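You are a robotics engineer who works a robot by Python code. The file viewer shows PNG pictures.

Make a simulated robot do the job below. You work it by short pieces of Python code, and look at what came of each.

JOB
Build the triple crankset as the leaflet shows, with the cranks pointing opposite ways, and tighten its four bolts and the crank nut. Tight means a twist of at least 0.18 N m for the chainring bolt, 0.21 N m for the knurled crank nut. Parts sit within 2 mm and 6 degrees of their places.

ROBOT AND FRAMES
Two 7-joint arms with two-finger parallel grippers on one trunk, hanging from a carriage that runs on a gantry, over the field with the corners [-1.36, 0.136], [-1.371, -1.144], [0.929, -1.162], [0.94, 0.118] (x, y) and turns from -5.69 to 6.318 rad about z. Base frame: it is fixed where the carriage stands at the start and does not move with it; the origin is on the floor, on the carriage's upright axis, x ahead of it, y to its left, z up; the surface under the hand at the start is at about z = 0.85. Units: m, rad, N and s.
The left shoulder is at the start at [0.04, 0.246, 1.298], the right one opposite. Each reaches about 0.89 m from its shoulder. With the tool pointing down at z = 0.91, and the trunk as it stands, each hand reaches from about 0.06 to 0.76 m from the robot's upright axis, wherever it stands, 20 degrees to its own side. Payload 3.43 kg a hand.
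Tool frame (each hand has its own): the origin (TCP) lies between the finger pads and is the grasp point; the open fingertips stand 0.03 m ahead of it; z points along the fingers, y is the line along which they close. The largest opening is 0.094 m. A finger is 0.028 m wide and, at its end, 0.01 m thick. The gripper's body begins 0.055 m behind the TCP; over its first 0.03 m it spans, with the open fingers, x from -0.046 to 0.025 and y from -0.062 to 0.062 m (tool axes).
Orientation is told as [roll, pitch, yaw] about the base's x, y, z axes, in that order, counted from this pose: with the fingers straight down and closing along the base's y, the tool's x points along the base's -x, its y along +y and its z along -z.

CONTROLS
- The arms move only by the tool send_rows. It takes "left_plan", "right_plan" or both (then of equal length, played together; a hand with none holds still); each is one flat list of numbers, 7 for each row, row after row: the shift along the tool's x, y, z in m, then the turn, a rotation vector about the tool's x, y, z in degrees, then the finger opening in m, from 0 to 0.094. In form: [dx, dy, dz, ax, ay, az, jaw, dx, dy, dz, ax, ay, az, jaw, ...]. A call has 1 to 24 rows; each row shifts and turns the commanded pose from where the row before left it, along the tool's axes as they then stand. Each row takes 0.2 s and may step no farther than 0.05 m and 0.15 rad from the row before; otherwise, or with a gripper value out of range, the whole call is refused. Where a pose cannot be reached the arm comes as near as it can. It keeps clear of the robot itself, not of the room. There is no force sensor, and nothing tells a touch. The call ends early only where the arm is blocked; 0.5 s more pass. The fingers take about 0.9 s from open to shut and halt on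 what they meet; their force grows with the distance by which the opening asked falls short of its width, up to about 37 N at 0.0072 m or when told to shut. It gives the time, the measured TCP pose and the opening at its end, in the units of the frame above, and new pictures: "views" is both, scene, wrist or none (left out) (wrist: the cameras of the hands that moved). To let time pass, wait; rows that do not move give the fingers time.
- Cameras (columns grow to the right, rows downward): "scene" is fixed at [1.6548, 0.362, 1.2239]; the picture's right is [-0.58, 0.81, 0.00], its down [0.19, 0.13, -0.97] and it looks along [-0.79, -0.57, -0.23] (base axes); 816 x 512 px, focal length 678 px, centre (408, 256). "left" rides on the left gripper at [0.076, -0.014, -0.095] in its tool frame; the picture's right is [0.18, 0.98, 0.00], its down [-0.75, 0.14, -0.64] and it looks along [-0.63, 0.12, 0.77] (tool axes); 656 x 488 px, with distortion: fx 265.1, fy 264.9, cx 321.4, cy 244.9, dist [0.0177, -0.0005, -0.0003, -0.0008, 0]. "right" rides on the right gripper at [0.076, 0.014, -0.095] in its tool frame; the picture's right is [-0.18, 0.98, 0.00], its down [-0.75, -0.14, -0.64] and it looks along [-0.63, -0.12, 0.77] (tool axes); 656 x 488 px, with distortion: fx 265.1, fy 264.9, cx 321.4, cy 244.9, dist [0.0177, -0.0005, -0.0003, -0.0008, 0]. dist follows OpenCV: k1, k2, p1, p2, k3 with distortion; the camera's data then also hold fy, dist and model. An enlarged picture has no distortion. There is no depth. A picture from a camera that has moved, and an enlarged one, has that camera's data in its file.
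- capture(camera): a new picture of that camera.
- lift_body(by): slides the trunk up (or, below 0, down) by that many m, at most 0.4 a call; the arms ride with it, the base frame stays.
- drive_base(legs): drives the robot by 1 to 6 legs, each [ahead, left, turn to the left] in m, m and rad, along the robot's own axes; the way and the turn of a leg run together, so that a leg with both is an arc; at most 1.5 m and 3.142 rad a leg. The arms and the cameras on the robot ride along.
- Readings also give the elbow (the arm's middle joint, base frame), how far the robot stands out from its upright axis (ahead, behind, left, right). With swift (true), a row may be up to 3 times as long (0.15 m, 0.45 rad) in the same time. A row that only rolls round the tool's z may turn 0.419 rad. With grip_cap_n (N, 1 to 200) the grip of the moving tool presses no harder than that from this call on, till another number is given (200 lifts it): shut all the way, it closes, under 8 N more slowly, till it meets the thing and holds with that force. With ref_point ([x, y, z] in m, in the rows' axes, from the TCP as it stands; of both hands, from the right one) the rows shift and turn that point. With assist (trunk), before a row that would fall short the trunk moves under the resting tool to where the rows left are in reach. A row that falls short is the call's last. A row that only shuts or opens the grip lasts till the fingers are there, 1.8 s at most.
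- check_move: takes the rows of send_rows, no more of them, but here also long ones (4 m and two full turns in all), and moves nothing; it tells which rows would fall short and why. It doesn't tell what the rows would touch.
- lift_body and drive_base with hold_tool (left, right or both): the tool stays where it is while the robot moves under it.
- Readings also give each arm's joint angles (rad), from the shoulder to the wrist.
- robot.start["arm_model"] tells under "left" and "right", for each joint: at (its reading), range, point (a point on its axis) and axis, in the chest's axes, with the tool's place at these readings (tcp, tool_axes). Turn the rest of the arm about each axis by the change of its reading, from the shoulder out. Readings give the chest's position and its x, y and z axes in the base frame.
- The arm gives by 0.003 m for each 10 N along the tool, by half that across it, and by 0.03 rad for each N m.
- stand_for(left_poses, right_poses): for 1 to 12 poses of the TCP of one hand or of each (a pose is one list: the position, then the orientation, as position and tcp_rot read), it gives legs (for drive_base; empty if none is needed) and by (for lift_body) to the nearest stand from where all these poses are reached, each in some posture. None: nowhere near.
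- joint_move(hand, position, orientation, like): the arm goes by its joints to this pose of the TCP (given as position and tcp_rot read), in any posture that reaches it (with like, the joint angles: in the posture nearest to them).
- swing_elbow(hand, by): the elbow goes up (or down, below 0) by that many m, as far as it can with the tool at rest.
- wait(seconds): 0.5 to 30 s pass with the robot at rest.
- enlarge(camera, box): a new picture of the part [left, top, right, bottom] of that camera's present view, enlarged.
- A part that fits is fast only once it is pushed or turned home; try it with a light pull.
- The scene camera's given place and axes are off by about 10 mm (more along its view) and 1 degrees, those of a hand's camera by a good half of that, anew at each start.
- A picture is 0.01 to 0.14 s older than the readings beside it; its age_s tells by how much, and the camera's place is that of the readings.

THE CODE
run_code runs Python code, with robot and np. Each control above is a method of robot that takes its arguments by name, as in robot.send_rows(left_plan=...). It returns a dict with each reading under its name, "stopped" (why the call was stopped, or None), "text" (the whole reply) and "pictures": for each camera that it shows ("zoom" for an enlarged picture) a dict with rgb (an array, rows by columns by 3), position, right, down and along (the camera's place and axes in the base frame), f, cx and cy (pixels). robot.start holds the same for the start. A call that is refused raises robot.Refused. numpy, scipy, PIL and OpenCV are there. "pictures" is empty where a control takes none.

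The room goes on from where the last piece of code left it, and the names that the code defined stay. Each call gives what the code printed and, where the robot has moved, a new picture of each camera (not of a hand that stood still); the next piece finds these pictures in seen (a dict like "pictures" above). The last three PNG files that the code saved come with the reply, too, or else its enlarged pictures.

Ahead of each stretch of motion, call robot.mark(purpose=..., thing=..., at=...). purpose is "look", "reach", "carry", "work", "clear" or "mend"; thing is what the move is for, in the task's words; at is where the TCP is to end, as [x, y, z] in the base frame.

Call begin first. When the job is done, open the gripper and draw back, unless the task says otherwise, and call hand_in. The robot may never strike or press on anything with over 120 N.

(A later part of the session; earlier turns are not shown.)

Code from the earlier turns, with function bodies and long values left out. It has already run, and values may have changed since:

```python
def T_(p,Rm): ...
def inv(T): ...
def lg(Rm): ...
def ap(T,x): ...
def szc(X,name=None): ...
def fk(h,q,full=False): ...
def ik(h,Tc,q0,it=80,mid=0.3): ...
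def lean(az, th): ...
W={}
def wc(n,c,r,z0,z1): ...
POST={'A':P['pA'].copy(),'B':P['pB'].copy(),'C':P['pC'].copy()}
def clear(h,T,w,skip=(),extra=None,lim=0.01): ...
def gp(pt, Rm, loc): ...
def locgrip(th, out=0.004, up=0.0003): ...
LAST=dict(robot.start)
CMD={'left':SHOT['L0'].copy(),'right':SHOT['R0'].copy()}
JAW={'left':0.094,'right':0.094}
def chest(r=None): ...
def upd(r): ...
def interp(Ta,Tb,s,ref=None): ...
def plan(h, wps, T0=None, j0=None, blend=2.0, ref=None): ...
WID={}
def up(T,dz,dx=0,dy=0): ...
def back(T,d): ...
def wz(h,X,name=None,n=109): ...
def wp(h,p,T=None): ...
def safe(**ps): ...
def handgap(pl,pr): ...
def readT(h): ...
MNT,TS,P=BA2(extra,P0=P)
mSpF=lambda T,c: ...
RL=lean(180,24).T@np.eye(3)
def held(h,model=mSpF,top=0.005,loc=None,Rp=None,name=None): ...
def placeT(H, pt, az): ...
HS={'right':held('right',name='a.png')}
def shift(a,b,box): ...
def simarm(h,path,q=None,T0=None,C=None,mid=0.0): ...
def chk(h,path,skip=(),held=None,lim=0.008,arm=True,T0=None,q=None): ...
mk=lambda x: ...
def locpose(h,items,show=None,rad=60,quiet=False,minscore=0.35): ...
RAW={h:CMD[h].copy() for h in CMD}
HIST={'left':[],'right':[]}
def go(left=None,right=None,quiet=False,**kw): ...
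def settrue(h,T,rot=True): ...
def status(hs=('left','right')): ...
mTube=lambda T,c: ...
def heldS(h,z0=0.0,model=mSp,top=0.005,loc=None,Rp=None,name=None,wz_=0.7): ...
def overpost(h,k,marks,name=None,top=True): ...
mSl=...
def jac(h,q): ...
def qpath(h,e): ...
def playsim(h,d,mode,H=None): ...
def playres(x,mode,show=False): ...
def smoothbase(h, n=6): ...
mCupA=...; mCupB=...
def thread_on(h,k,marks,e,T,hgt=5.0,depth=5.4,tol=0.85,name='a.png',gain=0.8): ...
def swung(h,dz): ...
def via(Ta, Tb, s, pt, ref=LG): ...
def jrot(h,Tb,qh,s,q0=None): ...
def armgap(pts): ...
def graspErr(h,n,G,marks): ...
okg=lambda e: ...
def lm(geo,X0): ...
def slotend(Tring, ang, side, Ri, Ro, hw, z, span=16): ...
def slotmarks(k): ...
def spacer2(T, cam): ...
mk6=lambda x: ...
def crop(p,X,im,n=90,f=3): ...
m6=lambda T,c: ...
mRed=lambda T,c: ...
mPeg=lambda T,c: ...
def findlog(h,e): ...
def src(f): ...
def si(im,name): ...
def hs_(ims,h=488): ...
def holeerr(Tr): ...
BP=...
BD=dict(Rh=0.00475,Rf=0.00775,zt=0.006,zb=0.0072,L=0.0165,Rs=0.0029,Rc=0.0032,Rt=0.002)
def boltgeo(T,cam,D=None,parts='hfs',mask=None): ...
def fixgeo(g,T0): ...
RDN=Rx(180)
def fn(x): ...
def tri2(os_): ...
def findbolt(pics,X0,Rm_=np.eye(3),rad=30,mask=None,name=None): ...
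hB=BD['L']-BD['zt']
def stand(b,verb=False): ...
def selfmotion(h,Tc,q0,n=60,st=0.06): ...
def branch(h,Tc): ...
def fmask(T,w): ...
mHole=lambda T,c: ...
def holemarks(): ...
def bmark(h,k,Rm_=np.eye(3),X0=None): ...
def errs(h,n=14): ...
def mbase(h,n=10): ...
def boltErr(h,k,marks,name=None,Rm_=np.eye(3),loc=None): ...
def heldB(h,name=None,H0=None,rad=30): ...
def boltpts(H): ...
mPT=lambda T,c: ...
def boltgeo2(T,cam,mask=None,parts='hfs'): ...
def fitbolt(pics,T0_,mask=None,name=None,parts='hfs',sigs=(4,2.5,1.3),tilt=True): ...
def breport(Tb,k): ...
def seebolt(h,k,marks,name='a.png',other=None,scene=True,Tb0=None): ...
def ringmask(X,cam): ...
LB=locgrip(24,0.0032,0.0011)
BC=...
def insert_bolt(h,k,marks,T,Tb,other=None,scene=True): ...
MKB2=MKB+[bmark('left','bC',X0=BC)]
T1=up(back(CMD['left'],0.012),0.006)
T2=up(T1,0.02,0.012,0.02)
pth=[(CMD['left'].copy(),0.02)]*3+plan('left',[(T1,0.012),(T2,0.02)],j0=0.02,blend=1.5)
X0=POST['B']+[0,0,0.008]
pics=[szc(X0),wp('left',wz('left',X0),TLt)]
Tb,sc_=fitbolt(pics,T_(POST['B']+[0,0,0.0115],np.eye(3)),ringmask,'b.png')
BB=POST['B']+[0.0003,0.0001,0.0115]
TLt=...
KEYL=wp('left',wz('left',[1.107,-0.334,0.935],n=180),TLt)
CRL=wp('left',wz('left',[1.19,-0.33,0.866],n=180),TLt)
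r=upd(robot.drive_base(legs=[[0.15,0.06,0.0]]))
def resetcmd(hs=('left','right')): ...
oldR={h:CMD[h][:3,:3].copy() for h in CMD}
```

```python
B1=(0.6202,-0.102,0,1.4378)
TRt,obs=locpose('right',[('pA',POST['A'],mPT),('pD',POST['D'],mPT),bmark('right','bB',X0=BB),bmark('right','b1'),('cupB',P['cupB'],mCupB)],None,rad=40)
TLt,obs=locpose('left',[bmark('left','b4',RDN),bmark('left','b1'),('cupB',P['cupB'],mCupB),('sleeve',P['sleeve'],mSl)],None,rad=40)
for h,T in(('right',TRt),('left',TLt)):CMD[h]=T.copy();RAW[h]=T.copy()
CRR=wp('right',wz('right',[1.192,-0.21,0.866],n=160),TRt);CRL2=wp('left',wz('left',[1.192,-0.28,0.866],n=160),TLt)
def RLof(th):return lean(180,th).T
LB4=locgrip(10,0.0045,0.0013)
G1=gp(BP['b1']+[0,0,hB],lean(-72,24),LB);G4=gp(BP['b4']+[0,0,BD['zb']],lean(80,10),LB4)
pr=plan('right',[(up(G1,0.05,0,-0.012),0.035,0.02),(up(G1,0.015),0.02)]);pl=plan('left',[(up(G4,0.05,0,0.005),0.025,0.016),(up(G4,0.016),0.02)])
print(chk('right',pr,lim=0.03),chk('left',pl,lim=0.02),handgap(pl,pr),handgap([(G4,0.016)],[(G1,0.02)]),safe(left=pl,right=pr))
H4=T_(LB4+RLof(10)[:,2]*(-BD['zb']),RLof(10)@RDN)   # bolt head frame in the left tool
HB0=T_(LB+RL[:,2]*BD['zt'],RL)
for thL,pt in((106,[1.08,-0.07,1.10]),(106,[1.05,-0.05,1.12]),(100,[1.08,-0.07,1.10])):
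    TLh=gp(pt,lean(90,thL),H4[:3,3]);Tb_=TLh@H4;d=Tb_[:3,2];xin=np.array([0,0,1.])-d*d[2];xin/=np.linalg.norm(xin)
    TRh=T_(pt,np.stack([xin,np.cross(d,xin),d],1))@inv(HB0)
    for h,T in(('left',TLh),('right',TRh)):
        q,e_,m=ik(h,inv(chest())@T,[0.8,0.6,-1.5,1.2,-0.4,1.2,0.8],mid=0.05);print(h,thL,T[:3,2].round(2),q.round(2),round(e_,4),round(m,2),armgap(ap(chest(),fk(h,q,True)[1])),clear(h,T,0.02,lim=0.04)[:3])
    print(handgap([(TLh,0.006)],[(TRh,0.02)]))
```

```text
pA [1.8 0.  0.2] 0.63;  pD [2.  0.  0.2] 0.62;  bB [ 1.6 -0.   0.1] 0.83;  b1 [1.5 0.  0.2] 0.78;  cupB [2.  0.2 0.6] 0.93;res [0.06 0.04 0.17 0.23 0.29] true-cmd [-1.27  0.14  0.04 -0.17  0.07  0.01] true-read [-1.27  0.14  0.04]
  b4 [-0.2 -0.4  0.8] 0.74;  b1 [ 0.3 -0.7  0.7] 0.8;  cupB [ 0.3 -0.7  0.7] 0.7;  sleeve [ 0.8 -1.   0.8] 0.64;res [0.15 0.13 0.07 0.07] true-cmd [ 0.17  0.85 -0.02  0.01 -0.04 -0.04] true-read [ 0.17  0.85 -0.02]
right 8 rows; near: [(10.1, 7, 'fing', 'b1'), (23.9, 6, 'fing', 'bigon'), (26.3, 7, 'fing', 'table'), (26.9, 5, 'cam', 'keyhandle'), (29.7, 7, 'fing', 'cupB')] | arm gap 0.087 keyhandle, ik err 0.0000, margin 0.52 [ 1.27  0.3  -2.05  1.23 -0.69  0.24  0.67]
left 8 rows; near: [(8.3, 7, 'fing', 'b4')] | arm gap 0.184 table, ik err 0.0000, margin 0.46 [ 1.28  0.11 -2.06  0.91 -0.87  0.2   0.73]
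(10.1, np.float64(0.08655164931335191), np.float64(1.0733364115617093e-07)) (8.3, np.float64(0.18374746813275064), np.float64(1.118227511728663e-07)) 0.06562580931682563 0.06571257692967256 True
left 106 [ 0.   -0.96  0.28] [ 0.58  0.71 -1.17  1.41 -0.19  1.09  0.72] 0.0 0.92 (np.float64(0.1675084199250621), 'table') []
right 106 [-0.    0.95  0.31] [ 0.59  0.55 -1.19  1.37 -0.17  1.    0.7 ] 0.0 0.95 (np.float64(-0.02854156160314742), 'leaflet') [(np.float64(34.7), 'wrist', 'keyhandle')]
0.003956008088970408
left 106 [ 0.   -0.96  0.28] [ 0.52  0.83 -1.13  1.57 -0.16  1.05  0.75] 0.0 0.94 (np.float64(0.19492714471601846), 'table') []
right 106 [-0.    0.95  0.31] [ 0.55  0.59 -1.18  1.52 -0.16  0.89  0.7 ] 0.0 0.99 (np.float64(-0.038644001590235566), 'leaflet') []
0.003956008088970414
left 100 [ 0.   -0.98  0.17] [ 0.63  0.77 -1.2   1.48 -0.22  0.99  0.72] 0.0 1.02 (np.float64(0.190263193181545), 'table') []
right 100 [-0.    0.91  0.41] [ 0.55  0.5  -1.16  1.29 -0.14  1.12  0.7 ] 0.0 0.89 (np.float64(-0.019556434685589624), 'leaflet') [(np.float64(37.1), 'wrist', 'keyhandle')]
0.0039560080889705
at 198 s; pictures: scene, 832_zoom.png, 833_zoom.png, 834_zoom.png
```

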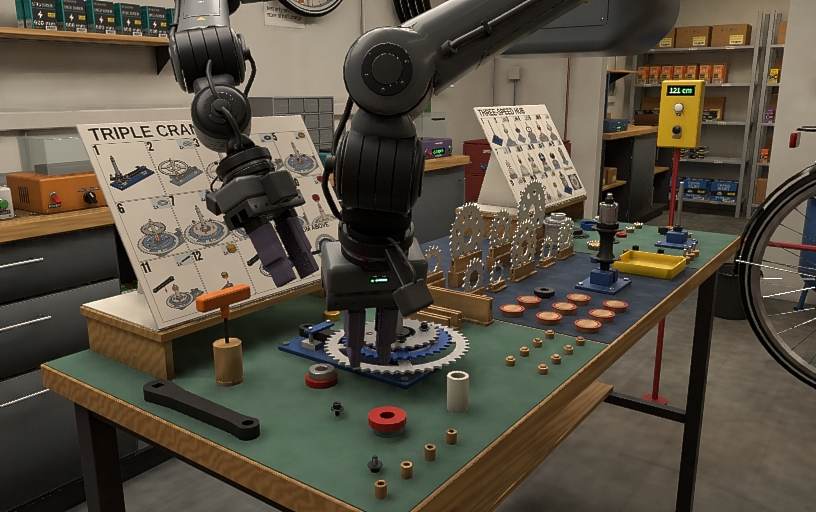

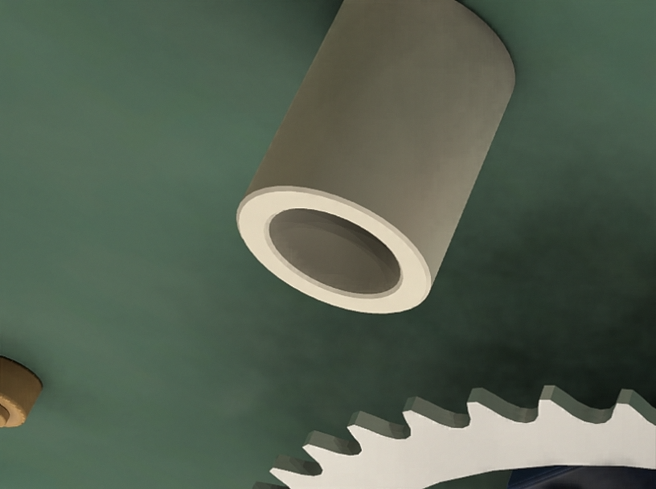

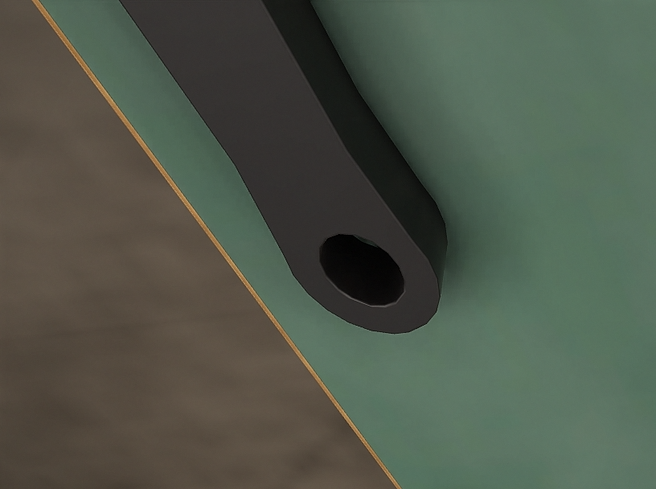

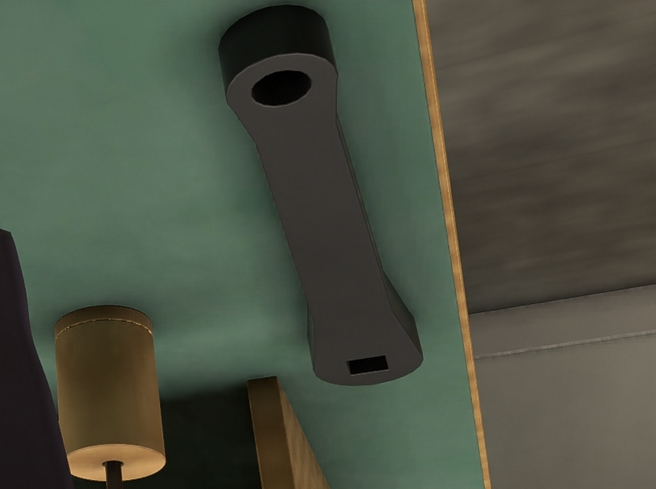

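```python
robot.mark(purpose='reach',thing='chainring bolts',at=[float(v) for v in G1[:3,3]])
go(left=pl,right=pr,grip_cap_n=16)
def boltErr(h,k,marks,name=None,Rm_=np.eye(3),loc=None,Rp=None):
    T,obs=locpose(h,[bmark(h,k,Rm_)]+marks,name,rad=45,quiet=True);HIST[h][-1]['true']=T.copy()
    e_=(RL if Rp is None else Rp).T@(ap(inv(T),BP[k]+[0,0,hB if Rm_[2,2]>0 else BD['zb']])-(LB if loc is None else loc))*1000;print(h,k,'in the jaws: inward, side, up',e_.round(2));return e_
MKR=lambda:[('cupB',P['cupB'],mCupB),('sleeve',P['sleeve'],mSl),bmark('right','bB',X0=BB),('pA',POST['A'],mPT)]
MKL4=lambda:[('cupB',P['cupB'],mCupB),('sleeve',P['sleeve'],mSl),('t2',P['t2'],mTube),('t1',P['t1'],mTube)]
eR=boltErr('right','b1',MKR(),'a.png');eL=boltErr('left','b4',MKL4(),'b.png',RDN,LB4,RLof(10))
```

```text
left pos [ 1.165  -0.0426  0.9063] read-cmd [-0.32 -0.95 -0.98  0.06  0.01 -0.2 ] w 0.0218 q [ 1.27  0.11 -2.04  0.9  -0.88  0.19  0.72] elb [0.98  0.156 1.322]
right pos [ 1.0996 -0.1519  0.9102] read-cmd [ 1.2  -0.61 -0.21  0.42  0.03  0.11] w 0.0195 q [ 1.27  0.31 -2.05  1.22 -0.69  0.25  0.66] elb [ 0.972 -0.423  1.326]
res [0.2  0.18 0.1  0.15] true-cmd [ 1.64 -0.63 -0.25  0.28  0.17  0.24] true-read [ 0.44 -0.02 -0.04]
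right b1 in the jaws: inward, side, up [  0.84   1.29 -14.77]
res [0.14 0.13 0.13 0.06] true-cmd [ 0.5   0.4  -0.67  0.06 -0.01 -0.22] true-read [0.82 1.35 0.31]
left b4 in the jaws: inward, side, up [  0.54  -0.44 -15.34]
at 201 s; pictures: scene, right, left, a.png, b.png
```

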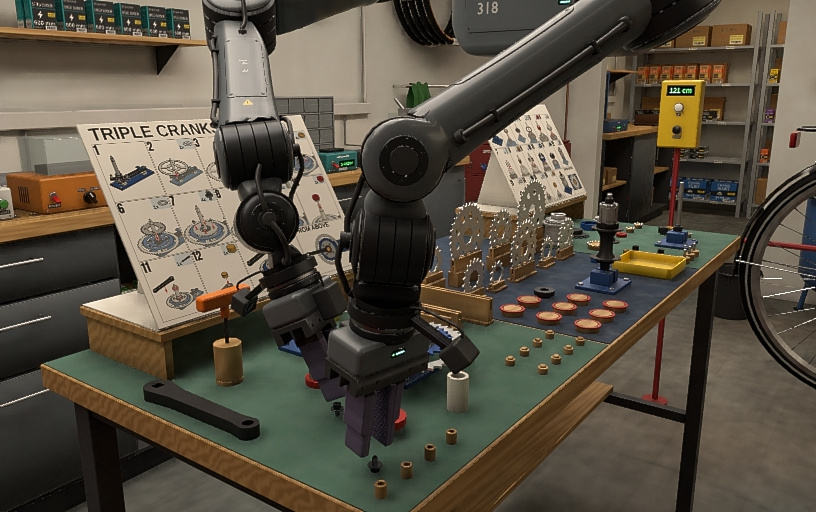

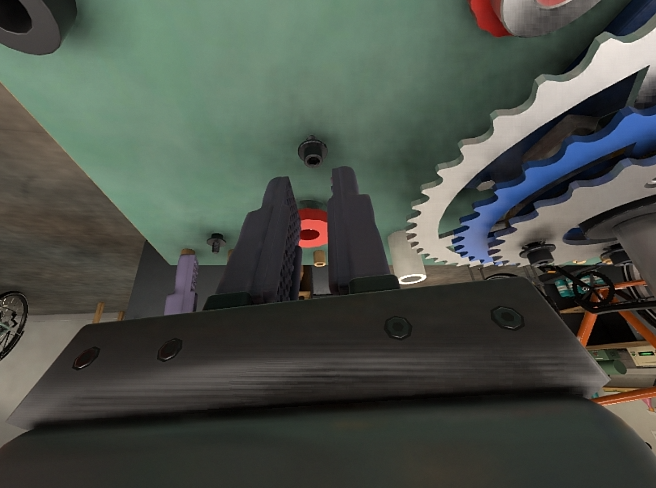

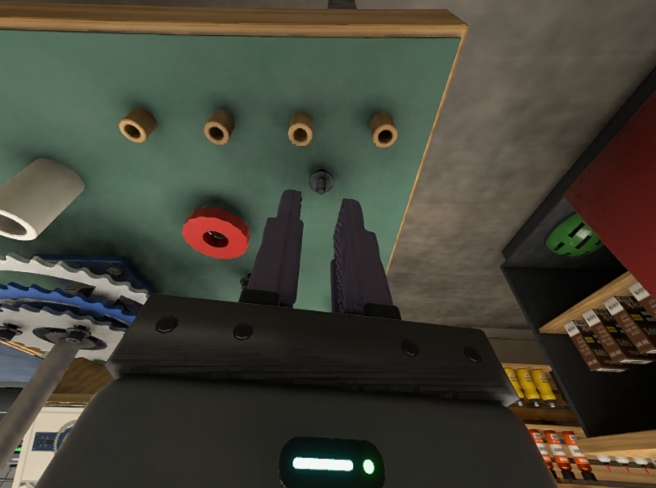

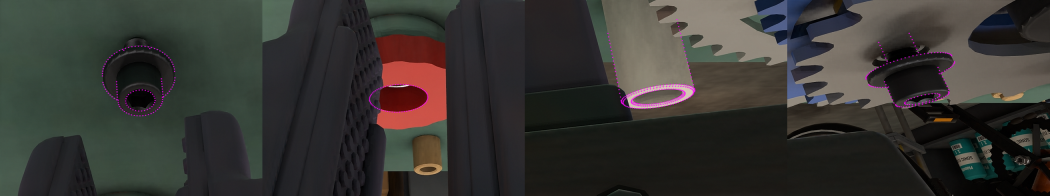

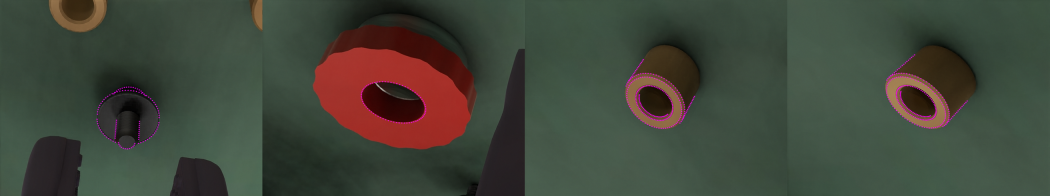

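```python
for h in CMD:CMD[h]=T_(CMD[h][:3,3]+0.65*(HIST[h][-1]['true'][:3,3]-CMD[h][:3,3]),CMD[h][:3,:3])
go(left=plan('left',[(up(G4,0.004),0.006),(G4,0.003)],blend=1),right=plan('right',[(up(G1,0.004),0.006),(G1,0.003)],blend=1))
eR=boltErr('right','b1',MKR(),'a.png');eL=boltErr('left','b4',MKL4(),None,RDN,LB4,RLof(10))
si(hs_([szc(BP['b1']+[0,0,0.01])['rgb'][156:356,258:558],szc(BP['b4']+[0,0,0.01])['rgb'][156:356,258:558]]),'b.png')
```

```text
left pos [ 1.167  -0.0415  0.8903] read-cmd [ 0.9  -0.37 -1.04  0.04  0.11 -0.21] w 0.0164 q [ 1.23  0.07 -2.06  0.82 -0.86  0.21  0.69] elb [0.976 0.141 1.31 ]
right pos [ 1.0983 -0.1498  0.8931] read-cmd [-0.25  1.32 -1.58  0.47  0.03  0.09] w 0.0195 q [ 1.24  0.29 -2.05  1.17 -0.67  0.26  0.64] elb [ 0.972 -0.417  1.314]
res [0.2  0.26 0.14] true-cmd [ 0.05  1.38 -0.74  0.38  0.14  0.2 ] true-read [0.3  0.06 0.84]
right b1 in the jaws: inward, side, up [-1.53  0.46  0.73]
res [0.11 0.1  0.1  0.06] true-cmd [ 1.07 -0.05 -0.31  0.06  0.04 -0.28] true-read [0.16 0.33 0.73]
left b4 in the jaws: inward, side, up [ 0.17 -1.05  0.31]
at 202 s; pictures: scene, right, left, a.png, b.png
```

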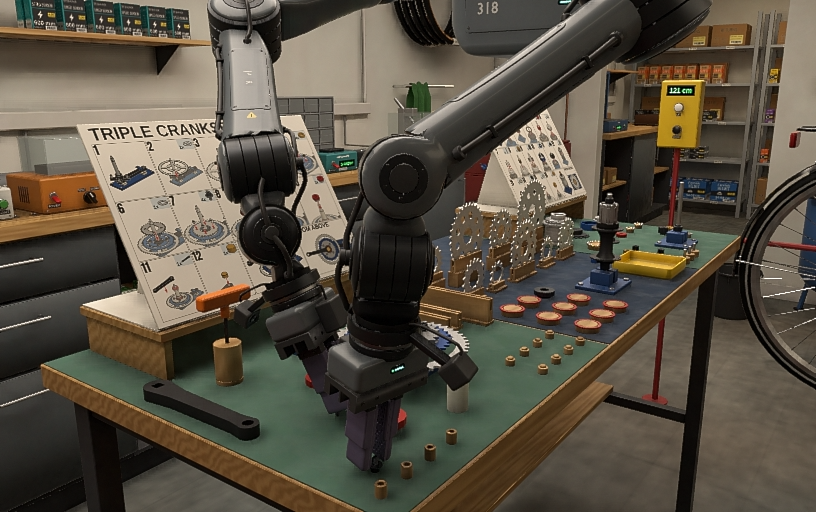

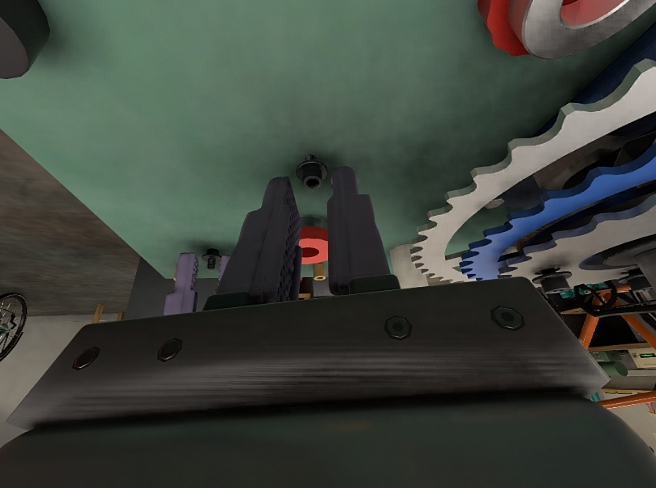

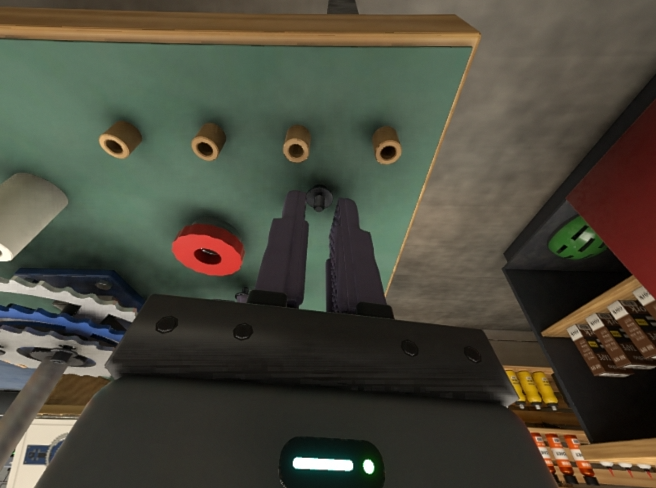

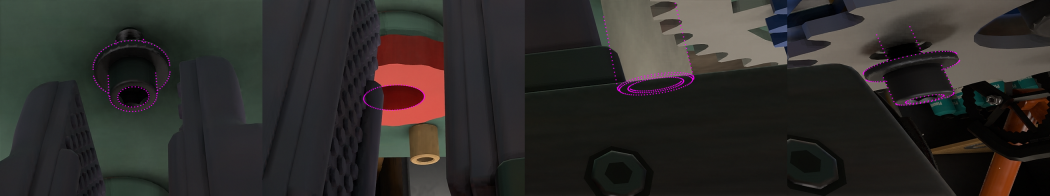

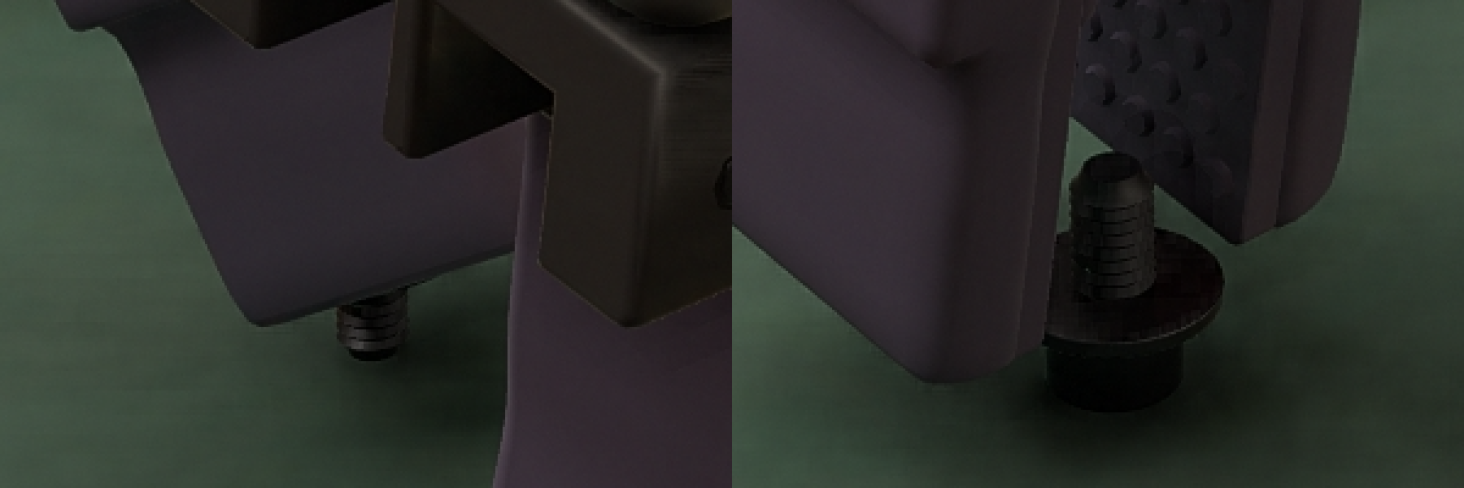

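```python
Tr_=up(CMD['right'],0.0006,0.0,-0.0011);Tl_=up(CMD['left'],0.0002,-0.0007,0)
go(left=[(Tl_,JAW['left']),(Tl_,0.0)],right=[(Tr_,JAW['right']),(Tr_,0.0)],grip_cap_n=16)
HR=heldB('right','a.png');HL=heldB('left','c.png',H4)
si(hs_([szc(BP['b1']+[0,0,0.01])['rgb'][156:356,258:558],szc(BP['b4']+[0,0,0.01])['rgb'][156:356,258:558]]),'b.png')
```

```text
left pos [ 1.1659 -0.0415  0.8905] read-cmd [ 1.05  0.03 -0.73  0.05  0.04 -0.17] w 0.0032 q [ 1.24  0.08 -2.05  0.83 -0.86  0.2   0.7 ] elb [0.974 0.143 1.312]
right pos [ 1.0988 -0.1525  0.8943] read-cmd [-0.02  0.1  -0.98  0.19 -0.21  0.07] w 0.0088 q [ 1.24  0.29 -2.05  1.18 -0.67  0.25  0.64] elb [ 0.968 -0.419  1.313]
held bolt: head off [ 1.06 -0.26 -1.  ] tip off [ 1.13 -0.02 -1.  ] axis tilt [-0.2 -0.8] score 0.79
held bolt: head off [11.28 -1.76 13.2 ] tip off [11.62 -1.4  13.21] axis tilt [-1.2 -1.3] score 0.74
at 204 s; pictures: scene, right, left, a.png, c.png, b.png
```

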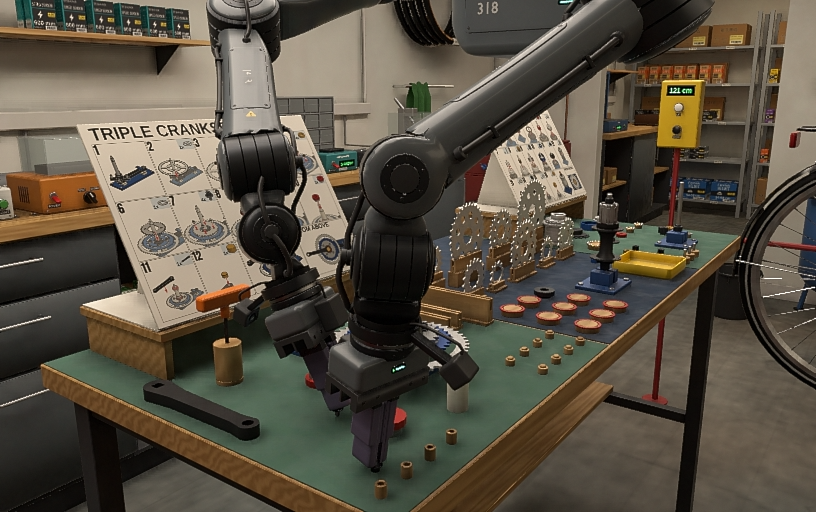

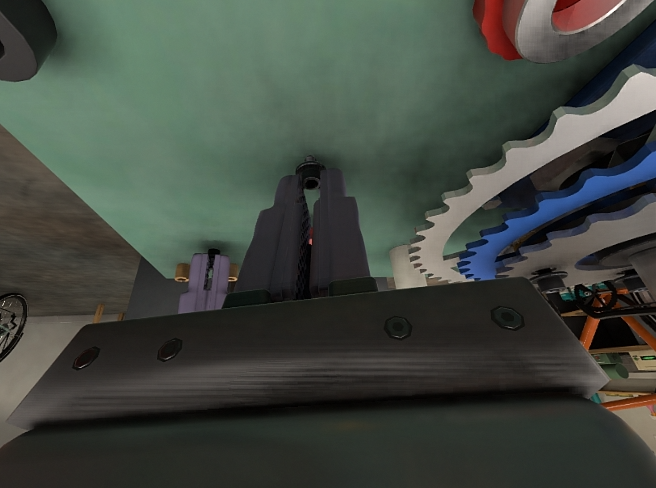

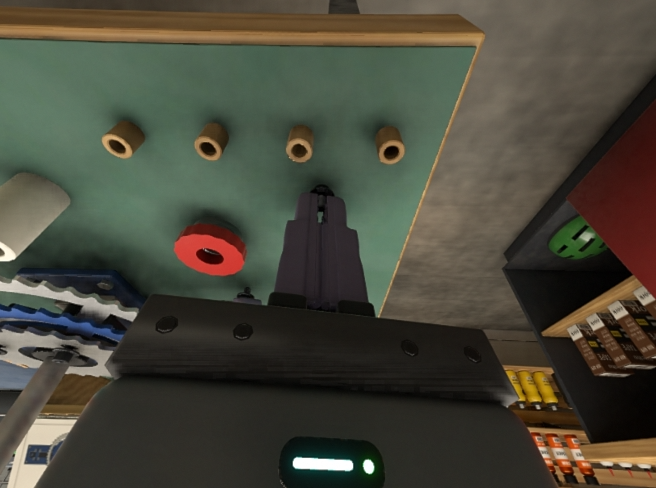

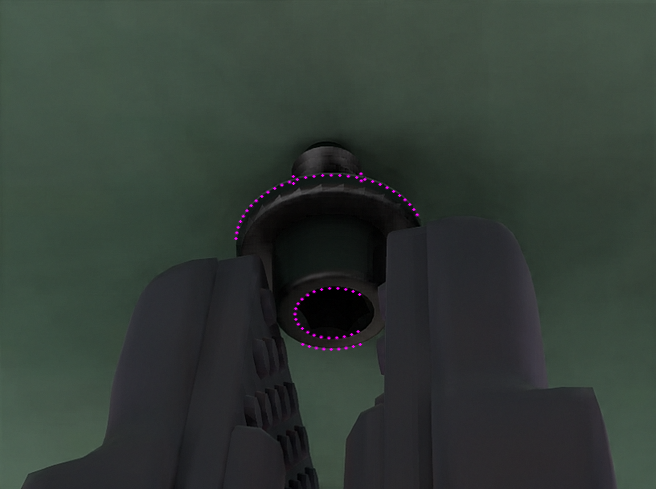

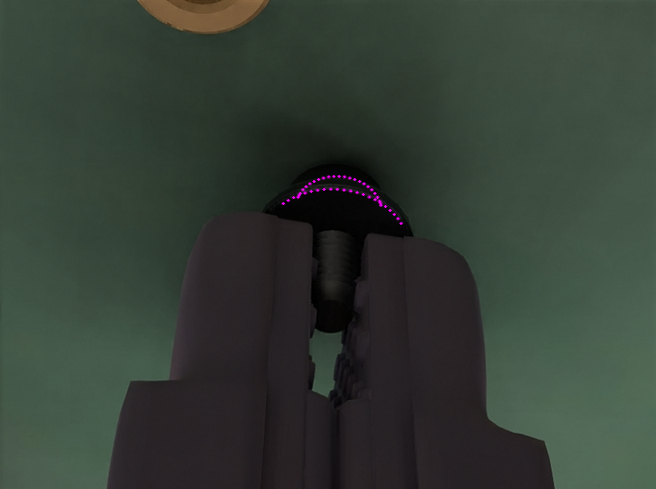

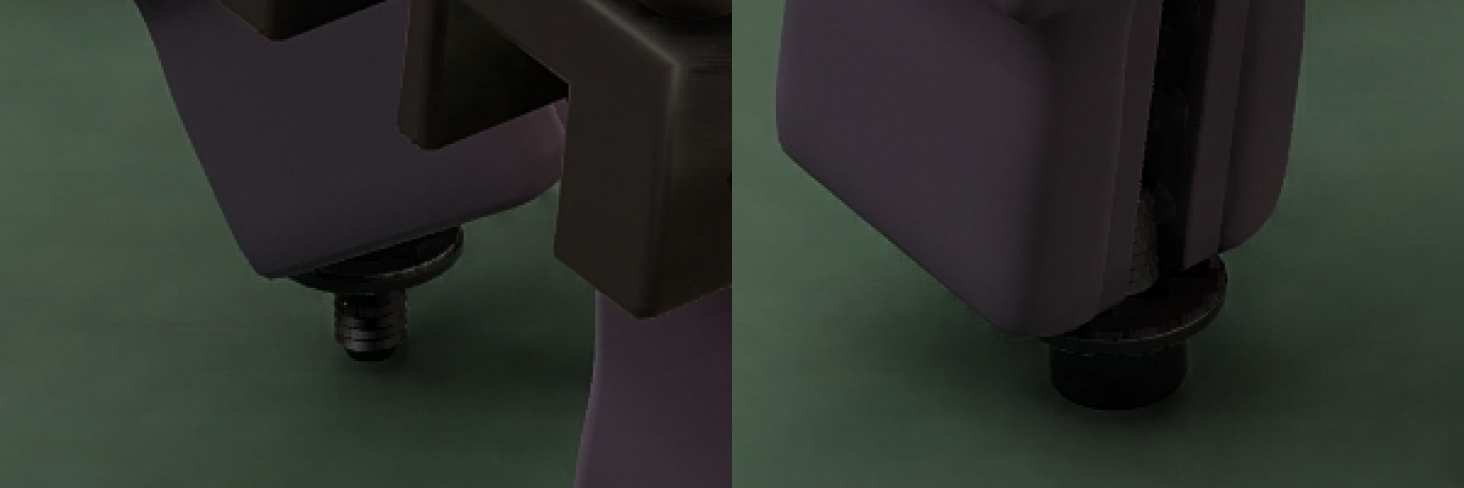

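```python
W.pop('b1',None);W.pop('b4',None);WID.update(right=0.009,left=0.004)
HS['right']=T_(LB+RL[:,2]*BD['zt']+RL@[0.0006,0,-0.0006],RL)
TpA=placeT(HS['right'],POST['A']+[0,0,BD['L']+0.006],-50)
T1=up(CMD['right'],0.03);T2=up(interp(CMD['right'],TpA,0.2),0.06);T3=up(interp(CMD['right'],TpA,0.88),0.02)
pr=plan('right',[(T1,0.015),(T2,0.03),(T3,0.03),(TpA,0.01)])
print(chk('right',pr,held=boltpts(HS['right']),skip=('table',),lim=0.015))
qA=simarm('right',pr)[-1][0]
def hopose(pt,thL,az=90):
    TLh=gp(pt,lean(az,thL),H4[:3,3]);d=(TLh@H4)[:3,2];xin=np.array([0,0,1.])-d*d[2];xin/=np.linalg.norm(xin)
    return TLh,T_(pt,np.stack([xin,np.cross(d,xin),d],1))@inv(HB0)
for thL,pt in((108,[1.08,0.0,1.10]),(112,[1.08,0.0,1.12]),(112,[1.06,0.04,1.12]),(116,[1.08,0.02,1.10])):
    TLh,TRh=hopose(pt,thL);Tv=up(interp(TpA,TRh,0.3),0.05)
    p2=plan('right',[(up(back(TpA,0.012),0.01),0.012),(Tv,0.04),(back(TRh,0.03),0.04),(TRh,0.02)],T0=TpA);print(thL,pt);chk('right',p2,T0=TpA,q=qA,lim=0.03,skip=('smallon','postA','hub','blueon'))
    pl=plan('left',[(up(CMD['left'],0.04),0.02),(up(interp(CMD['left'],TLh,0.5),0.04),0.04),(TLh,0.04)]);chk('left',pl,lim=0.03,skip=('table',))
```

```text
right 11 rows; near: [(4.8, 10, 'held', 'smallon'), (6.0, 10, 'held', 'postA'), (7.6, 10, 'fing', 'spindle'), (12.1, 10, 'fing', 'thread'), (12.8, 10, 'held', 'blueon')] | arm gap 0.078 keyhandle, ik err 0.0000, margin 0.44 [ 1.41  0.52 -2.13  1.74 -0.77  0.14  0.47]
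(4.8, np.float64(0.07819255214400916), np.float64(9.910061273024721e-08))
108 [1.08, 0.0, 1.1]
right 17 rows; near: [(4.5, 3, 'fing', 'spindle'), (9.0, 3, 'fing', 'thread'), (24.1, 0, 'body', 'thread'), (27.2, 0, 'fing', 'boltB')] | arm gap -0.011 leaflet, ik err 0.0000, margin 0.44 [ 0.71  0.45 -1.41  1.34  0.08  0.88  0.85]
left 17 rows; near: [(20.1, 0, 'fing', 'tube2')] | arm gap 0.173 table, ik err 0.0000, margin 0.50 [ 0.57  0.81 -1.2   1.37 -0.04  1.25  0.84]
112 [1.08, 0.0, 1.12]
right 17 rows; near: [(4.5, 3, 'fing', 'spindle'), (9.0, 3, 'fing', 'thread'), (24.1, 0, 'body', 'thread'), (27.1, 0, 'fing', 'boltB'), (30.0, 0, 'body', 'spindle')] | arm gap -0.011 leaflet, ik err 0.0000, margin 0.44 [ 0.78  0.51 -1.45  1.46  0.07  0.77  0.89]
left 17 rows; near: [(20.2, 0, 'fing', 'tube2')] | arm gap 0.173 table, ik err 0.0000, margin 0.50 [ 0.53  0.8  -1.13  1.39 -0.02  1.28  0.88]
112 [1.06, 0.04, 1.12]
right 17 rows; near: [(2.3, 3, 'fing', 'spindle'), (6.8, 3, 'fing', 'thread'), (24.1, 0, 'body', 'thread'), (27.1, 0, 'fing', 'boltB'), (30.0, 0, 'body', 'spindle')] | arm gap -0.005 leaflet, ik err 0.0000, margin 0.44 [ 0.77  0.44 -1.48  1.47  0.09  0.69  0.87]
left 17 rows; near: [(20.2, 0, 'fing', 'tube2')] | arm gap 0.173 table, ik err 0.0000, margin 0.50 [ 0.47  0.89 -1.1   1.43  0.03  1.34  0.91]
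116 [1.08, 0.02, 1.1]
right 16 rows; near: [(3.5, 3, 'fing', 'spindle'), (8.0, 3, 'fing', 'thread'), (24.1, 0, 'body', 'thread'), (27.2, 0, 'fing', 'boltB')] | arm gap -0.002 leaflet, ik err 0.0000, margin 0.44 [ 0.8   0.46 -1.49  1.42  0.04  0.71  0.87]
left 18 rows; near: [(20.1, 0, 'fing', 'tube2')] | arm gap 0.173 table, ik err 0.0000, margin 0.50 [ 0.49  0.74 -1.07  1.25 -0.08  1.42  0.82]
at 204 s; pictures: none, as the robot has not moved
```

```python
TpD=placeT(HB0,POST['D']+[0,0,BD['L']+0.006],-130);res=[]
for az in(90,70,50):
  for thL in(108,120):
    for pt in([1.08,0.0,1.12],[1.08,0.0,1.2],[1.05,-0.04,1.24],[1.12,0.06,1.16],[1.0,0.0,1.18]):
        TLh,TRh=hopose(pt,thL,az);Tv=up(interp(TpA,TRh,0.3),0.06,0.015)
        p2=plan('right',[(up(back(TpA,0.012),0.01),0.012),(Tv,0.04),(back(TRh,0.03),0.04),(TRh,0.02)],T0=TpA);o=simarm('right',p2,qA,TpA)
        pl=plan('left',[(up(CMD['left'],0.04),0.02),(up(interp(CMD['left'],TLh,0.5),0.04),0.04),(TLh,0.04)]);ol=simarm('left',pl)
        print(az,thL,pt,'R gap %.3f %s m%.2f'%(min(armgap(x[3]) for x in o)+(min(x[2] for x in o),)),o[-1][3][3].round(2),len(p2),'| L m%.2f e%.4f'%(min(x[2] for x in ol),max(x[1] for x in ol)),ol[-1][0].round(1),len(pl))
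```

```text
90 108 [1.08, 0.0, 1.12] R gap -0.014 leaflet m0.44 [ 0.87 -0.48  1.2 ] 17 | L m0.50 e0.0000 [ 0.6  0.8 -1.2  1.4 -0.   1.2  0.9] 17
90 108 [1.08, 0.0, 1.2] R gap -0.008 leaflet m0.44 [ 0.89 -0.5   1.24] 17 | L m0.50 e0.0000 [ 0.6  1.  -1.2  1.7  0.1  1.1  1.1] 17
90 108 [1.05, -0.04, 1.24] R gap 0.013 leaflet m0.44 [ 0.87 -0.55  1.27] 17 | L m0.50 e0.0000 [ 0.7  1.  -1.3  1.9  0.2  0.9  1.1] 17
90 108 [1.12, 0.06, 1.16] R gap 0.022 leaflet m0.44 [ 0.9  -0.42  1.21] 17 | L m0.50 e0.0000 [ 0.6  0.9 -1.1  1.3 -0.2  1.3  0.9] 17
90 108 [1.0, 0.0, 1.18] R gap -0.019 leaflet m0.44 [ 0.86 -0.53  1.23] 17 | L m0.50 e0.0000 [ 0.6  1.1 -1.4  1.9  0.3  1.   1. ] 17
90 120 [1.08, 0.0, 1.12] R gap 0.000 leaflet m0.44 [ 0.89 -0.5   1.24] 16 | L m0.50 e0.0000 [ 0.5  0.7 -1.   1.3 -0.   1.4  0.9] 18
90 120 [1.08, 0.0, 1.2] R gap 0.026 leaflet m0.44 [ 0.9  -0.52  1.28] 16 | L m0.50 e0.0000 [ 0.5  0.8 -1.   1.6  0.1  1.2  1.1] 18
90 120 [1.05, -0.04, 1.24] R gap 0.056 leaflet m0.44 [ 0.88 -0.57  1.31] 16 | L m0.50 e0.0000 [ 0.5  0.9 -1.1  1.8  0.3  1.1  1.1] 18
90 120 [1.12, 0.06, 1.16] R gap 0.032 leaflet m0.44 [ 0.93 -0.45  1.25] 16 | L m0.50 e0.0000 [ 0.5  0.7 -0.9  1.2 -0.2  1.5  0.9] 18
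90 120 [1.0, 0.0, 1.18] R gap 0.018 leaflet m0.44 [ 0.88 -0.55  1.27] 16 | L m0.50 e0.0000 [ 0.4  1.  -1.2  1.7  0.4  1.2  1.1] 18
70 108 [1.08, 0.0, 1.12] R gap -0.037 leaflet m0.44 [ 0.85 -0.49  1.19] 18 | L m0.39 e0.0000 [ 0.9  0.6 -1.5  1.1 -0.6  1.6  0.5] 17
70 108 [1.08, 0.0, 1.2] R gap -0.020 leaflet m0.44 [ 0.87 -0.52  1.23] 18 | L m0.50 e0.0000 [ 0.9  0.8 -1.3  1.3 -0.6  1.5  0.7] 17
70 108 [1.05, -0.04, 1.24] R gap 0.007 leaflet m0.44 [ 0.86 -0.56  1.26] 18 | L m0.50 e0.0000 [ 0.8  0.8 -1.1  1.6 -0.4  1.3  0.9] 17
70 108 [1.12, 0.06, 1.16] R gap -0.007 leaflet m0.44 [ 0.88 -0.44  1.2 ] 18 | L m0.19 e0.0000 [ 1.1  0.6 -1.6  0.9 -0.7  1.8  0.4] 17
70 108 [1.0, 0.0, 1.18] R gap -0.035 leaflet m0.44 [ 0.84 -0.53  1.22] 18 | L m0.50 e0.0000 [ 0.8  0.9 -1.3  1.6 -0.3  1.4  0.8] 17
70 120 [1.08, 0.0, 1.12] R gap -0.018 leaflet m0.44 [ 0.87 -0.52  1.23] 17 | L m0.20 e0.0000 [ 0.9  0.5 -1.4  0.9 -0.6  1.8  0.5] 18
70 120 [1.08, 0.0, 1.2] R gap 0.014 leaflet m0.44 [ 0.89 -0.54  1.27] 17 | L m0.40 e0.0000 [ 0.8  0.7 -1.1  1.2 -0.6  1.6  0.6] 18
70 120 [1.05, -0.04, 1.24] R gap 0.049 leaflet m0.33 [ 0.87 -0.58  1.3 ] 17 | L m0.50 e0.0000 [ 0.6  0.7 -1.   1.5 -0.4  1.4  0.9] 18
70 120 [1.12, 0.06, 1.16] R gap 0.006 leaflet m0.44 [ 0.9  -0.47  1.23] 17 | L m0.02 e0.0000 [ 1.   0.6 -1.5  0.8 -0.6  2.   0.5] 18
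70 120 [1.0, 0.0, 1.18] R gap -0.003 leaflet m0.36 [ 0.86 -0.55  1.25] 17 | L m0.50 e0.0000 [ 0.6  0.8 -1.1  1.5 -0.4  1.5  0.8] 18
50 108 [1.08, 0.0, 1.12] R gap -0.043 leaflet m0.44 [ 0.83 -0.47  1.17] 19 | L m0.00 e0.0080 [ 1.1  0.4 -1.8  0.7 -0.3  2.   0.7] 17
50 108 [1.08, 0.0, 1.2] R gap -0.035 leaflet m0.44 [ 0.86 -0.49  1.2 ] 19 | L m0.00 e0.0003 [ 1.3  0.5 -2.   0.9 -0.7  2.   0.3] 17
50 108 [1.05, -0.04, 1.24] R gap -0.026 leaflet m0.31 [ 0.85 -0.54  1.23] 19 | L m0.26 e0.0000 [ 1.3  0.6 -1.7  1.2 -0.9  1.7  0.4] 17
50 108 [1.12, 0.06, 1.16] R gap -0.016 leaflet m0.44 [ 0.86 -0.42  1.17] 19 | L m0.00 e0.0848 [ 1.1  0.3 -1.6  0.4 -0.   2.   1.1] 17
50 108 [1.0, 0.0, 1.18] R gap -0.051 leaflet m0.36 [ 0.82 -0.5   1.18] 19 | L m0.25 e0.0000 [ 1.2  0.7 -1.8  1.3 -0.8  1.8  0.3] 17
50 120 [1.08, 0.0, 1.12] R gap -0.036 leaflet m0.44 [ 0.85 -0.49  1.2 ] 19 | L m0.00 e0.0703 [ 0.9  0.3 -1.5  0.5 -0.   2.   1.1] 19
50 120 [1.08, 0.0, 1.2] R gap -0.017 leaflet m0.37 [ 0.88 -0.51  1.23] 19 | L m0.00 e0.0045 [ 1.1  0.5 -1.6  0.9 -0.5  2.   0.7] 19
50 120 [1.05, -0.04, 1.24] R gap 0.006 leaflet m0.19 [ 0.87 -0.55  1.26] 19 | L m0.13 e0.0000 [ 1.1  0.5 -1.6  1.1 -0.9  1.9  0.4] 19
50 120 [1.12, 0.06, 1.16] R gap -0.005 leaflet m0.44 [ 0.89 -0.44  1.2 ] 19 | L m0.00 e0.1354 [ 1.   0.2 -1.4  0.2  0.   2.   1.3] 19
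50 120 [1.0, 0.0, 1.18] R gap -0.042 leaflet m0.26 [ 0.84 -0.51  1.2 ] 19 | L m0.10 e0.0000 [ 1.1  0.6 -1.8  1.2 -0.8  1.9  0.3] 19
at 204 s; pictures: none, as the robot has not moved
```

```python
for az in(110,130):
  for thL in(112,126):
    for pt in([1.06,0.0,1.10],[1.06,0.0,1.16],[1.02,-0.02,1.14],[1.1,0.03,1.12]):
        TLh,TRh=hopose(pt,thL,az);Tv=up(interp(TpA,TRh,0.3),0.05,0.02)
        p2=plan('right',[(up(back(TpA,0.012),0.01),0.012),(Tv,0.04),(back(TRh,0.03),0.04),(TRh,0.02)],T0=TpA);o=simarm('right',p2,qA,TpA)
        pl=plan('left',[(up(CMD['left'],0.04),0.02),(up(interp(CMD['left'],TLh,0.5),0.04),0.04),(TLh,0.04)]);ol=simarm('left',pl)
        print(az,thL,pt,'R gap %.3f %s m%.2f'%(min(armgap(x[3]) for x in o)+(min(x[2] for x in o),)),o[-1][3][3].round(2),o[-1][0].round(1),len(p2),[(float(c[0]),c[1],c[2]) for c in clear('right',TRh,0.02,lim=0.04)[:1]],'| L m%.2f e%.4f gap %.2f'%(min(x[2] for x in ol),max(x[1] for x in ol),min(armgap(x[3]) for x in ol)[0]),ol[-1][0].round(1),len(pl))
```

```text
110 112 [1.06, 0.0, 1.1] R gap 0.041 leaflet m0.44 [ 0.92 -0.43  1.23] [ 0.9  0.3 -1.5  1.1 -0.3  1.2  0.7] 16 [] | L m0.50 e0.0000 gap 0.17 [ 0.4  0.9 -1.3  1.6  0.6  0.9  1. ] 18
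110 112 [1.06, 0.0, 1.16] R gap 0.030 leaflet m0.44 [ 0.92 -0.46  1.25] [ 0.9  0.4 -1.4  1.3 -0.3  1.1  0.8] 16 [] | L m0.50 e0.0000 gap 0.17 [ 0.5  1.  -1.4  1.8  0.6  0.8  1.1] 18
110 112 [1.02, -0.02, 1.14] R gap 0.006 leaflet m0.44 [ 0.9  -0.49  1.24] [ 0.9  0.5 -1.5  1.5 -0.2  1.   0.8] 16 [] | L m0.50 e0.0000 gap 0.17 [ 0.5  1.  -1.5  1.8  0.7  0.8  1. ] 18
110 112 [1.1, 0.03, 1.12] R gap 0.072 leaflet m0.44 [ 0.94 -0.39  1.24] [ 1.   0.2 -1.4  1.  -0.4  1.2  0.7] 16 [] | L m0.50 e0.0000 gap 0.17 [ 0.4  0.9 -1.2  1.5  0.5  1.   1.1] 18
110 126 [1.06, 0.0, 1.1] R gap 0.048 leaflet m0.44 [ 0.93 -0.46  1.27] [ 1.   0.4 -1.6  1.3 -0.4  0.9  0.7] 14 [] | L m0.50 e0.0000 gap 0.13 [ 0.2  0.7 -1.   1.4  0.6  1.2  1.1] 19
110 126 [1.06, 0.0, 1.16] R gap 0.054 leaflet m0.44 [ 0.94 -0.48  1.29] [ 1.1  0.5 -1.5  1.5 -0.4  0.9  0.9] 15 [] | L m0.50 e0.0000 gap 0.17 [ 0.3  0.8 -1.1  1.6  0.7  1.1  1.1] 19
110 126 [1.02, -0.02, 1.14] R gap 0.038 leaflet m0.44 [ 0.92 -0.51  1.29] [ 1.   0.6 -1.6  1.6 -0.3  0.8  0.8] 14 [] | L m0.50 e0.0000 gap 0.14 [ 0.3  0.8 -1.2  1.6  0.8  1.1  1.1] 19
110 126 [1.1, 0.03, 1.12] R gap 0.082 leaflet m0.44 [ 0.95 -0.42  1.28] [ 1.1  0.3 -1.5  1.1 -0.4  1.   0.8] 15 [] | L m0.50 e0.0000 gap 0.16 [ 0.2  0.7 -0.9  1.3  0.5  1.3  1.1] 19
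130 112 [1.06, 0.0, 1.1] R gap 0.103 thread m0.22 [ 0.96 -0.32  1.28] [ 1.1 -0.  -1.8  0.6 -0.5  1.7  0.5] 16 [] | L m0.50 e0.0000 gap 0.16 [ 0.4  0.9 -1.5  1.7  1.   0.6  0.9] 18
130 112 [1.06, 0.0, 1.16] R gap 0.103 thread m0.39 [ 0.97 -0.37  1.3 ] [ 1.2  0.1 -1.7  0.9 -0.7  1.6  0.5] 16 [] | L m0.50 e0.0000 gap 0.17 [ 0.5  1.  -1.6  1.9  0.9  0.5  0.9] 18
130 112 [1.02, -0.02, 1.14] R gap 0.096 leaflet m0.44 [ 0.96 -0.41  1.28] [ 1.1  0.3 -1.6  1.1 -0.6  1.4  0.5] 16 [] | L m0.50 e0.0000 gap 0.17 [ 0.4  1.  -1.6  1.9  1.   0.5  0.8] 18
130 112 [1.1, 0.03, 1.12] R gap 0.103 thread m0.07 [ 0.93 -0.23  1.27] [ 1.  -0.3 -1.7  0.1 -0.   1.9  1.1] 16 [] | L m0.50 e0.0000 gap 0.17 [ 0.4  0.9 -1.5  1.7  0.9  0.6  1. ] 18
130 126 [1.06, 0.0, 1.1] R gap 0.103 thread m0.44 [ 0.98 -0.35  1.31] [ 1.2  0.1 -1.8  0.8 -0.6  1.4  0.5] 14 [] | L m0.39 e0.0000 gap 0.10 [ 0.2  0.7 -1.3  1.5  1.1  0.9  1.1] 20
130 126 [1.06, 0.0, 1.16] R gap 0.103 thread m0.44 [ 0.98 -0.39  1.33] [ 1.3  0.2 -1.7  1.  -0.7  1.3  0.6] 14 [] | L m0.39 e0.0000 gap 0.15 [ 0.3  0.8 -1.4  1.7  1.1  0.7  1. ] 20
130 126 [1.02, -0.02, 1.14] R gap 0.103 thread m0.44 [ 0.97 -0.43  1.32] [ 1.2  0.3 -1.7  1.2 -0.7  1.2  0.6] 14 [] | L m0.35 e0.0000 gap 0.13 [ 0.3  0.8 -1.5  1.7  1.1  0.8  0.9] 20
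130 126 [1.1, 0.03, 1.12] R gap 0.103 thread m0.29 [ 0.97 -0.28  1.32] [ 1.2 -0.1 -1.9  0.5 -0.6  1.6  0.6] 14 [] | L m0.44 e0.0000 gap 0.14 [ 0.3  0.7 -1.2  1.4  1.   0.9  1.1] 20
at 204 s; pictures: none, as the robot has not moved
```

```python
HOP=np.array([1.04,-0.01,1.13]);TLh,TRh=hopose(HOP,112,125)
pl=plan('left',[(up(CMD['left'],0.04),0.02),(up(interp(CMD['left'],TLh,0.5),0.04,0.01),0.04),(TLh,0.04)])
r1=chk('left',pl,lim=0.03,skip=('table',));r2=chk('right',pr,held=boltpts(HS['right']),skip=('table',),lim=0.012);hg=handgap(pl,pr);print(hg)
robot.mark(purpose='carry',thing='chainring bolts',at=[float(v) for v in TpA[:3,3]])
if r1[0]>10 and hg>0.03 and safe(left=pl,right=pr):
    go(left=pl,right=pr)
    MKA=[('pA',POST['A'],mPT),('pD',POST['D'],mPT),bmark('right','bB',X0=BB),('cupB',P['cupB'],mCupB),('cupA',P['cupA'],mCupA)]
    TRt,Tb=seebolt('right','A',MKA)
```

```text
left 18 rows; near: [(20.2, 0, 'fing', 'tube2')] | arm gap 0.173 table, ik err 0.0000, margin 0.50 [ 0.44  0.96 -1.55  1.84  0.88  0.6   0.88]
right 11 rows; near: [(4.8, 10, 'held', 'smallon'), (6.0, 10, 'held', 'postA'), (7.6, 10, 'fing', 'spindle')] | arm gap 0.078 keyhandle, ik err 0.0000, margin 0.44 [ 1.41  0.52 -2.13  1.74 -0.77  0.14  0.47]
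0.06640719792089642
left pos [1.0177 0.0209 1.1264] read-cmd [ 0.9  -2.23  1.23 -0.02  0.03  0.09] w 0.0035 q [ 0.45  0.96 -1.56  1.85  0.88  0.59  0.88] elb [0.76  0.403 1.241]
right pos [ 0.9818 -0.1958  0.9614] read-cmd [ 0.5   0.98  1.7   0.44 -0.03 -0.1 ] w 0.0088 q [ 1.42  0.52 -2.13  1.74 -0.76  0.14  0.48] elb [ 0.961 -0.496  1.376]
res [0.09 0.03 0.11] true-cmd [ 0.3   0.29  1.83  0.34 -0.   -0.21] true-read [-0.2  -0.69  0.13]
score 0.82 vs hand [ 0.34 -0.25  0.3 ]
bolt tip - post A [0.29 0.29 8.15] head [ 0.65  0.22 24.45] tilt [ 1.3 -0.2]
at 208 s; pictures: scene, right, left, a.png
```

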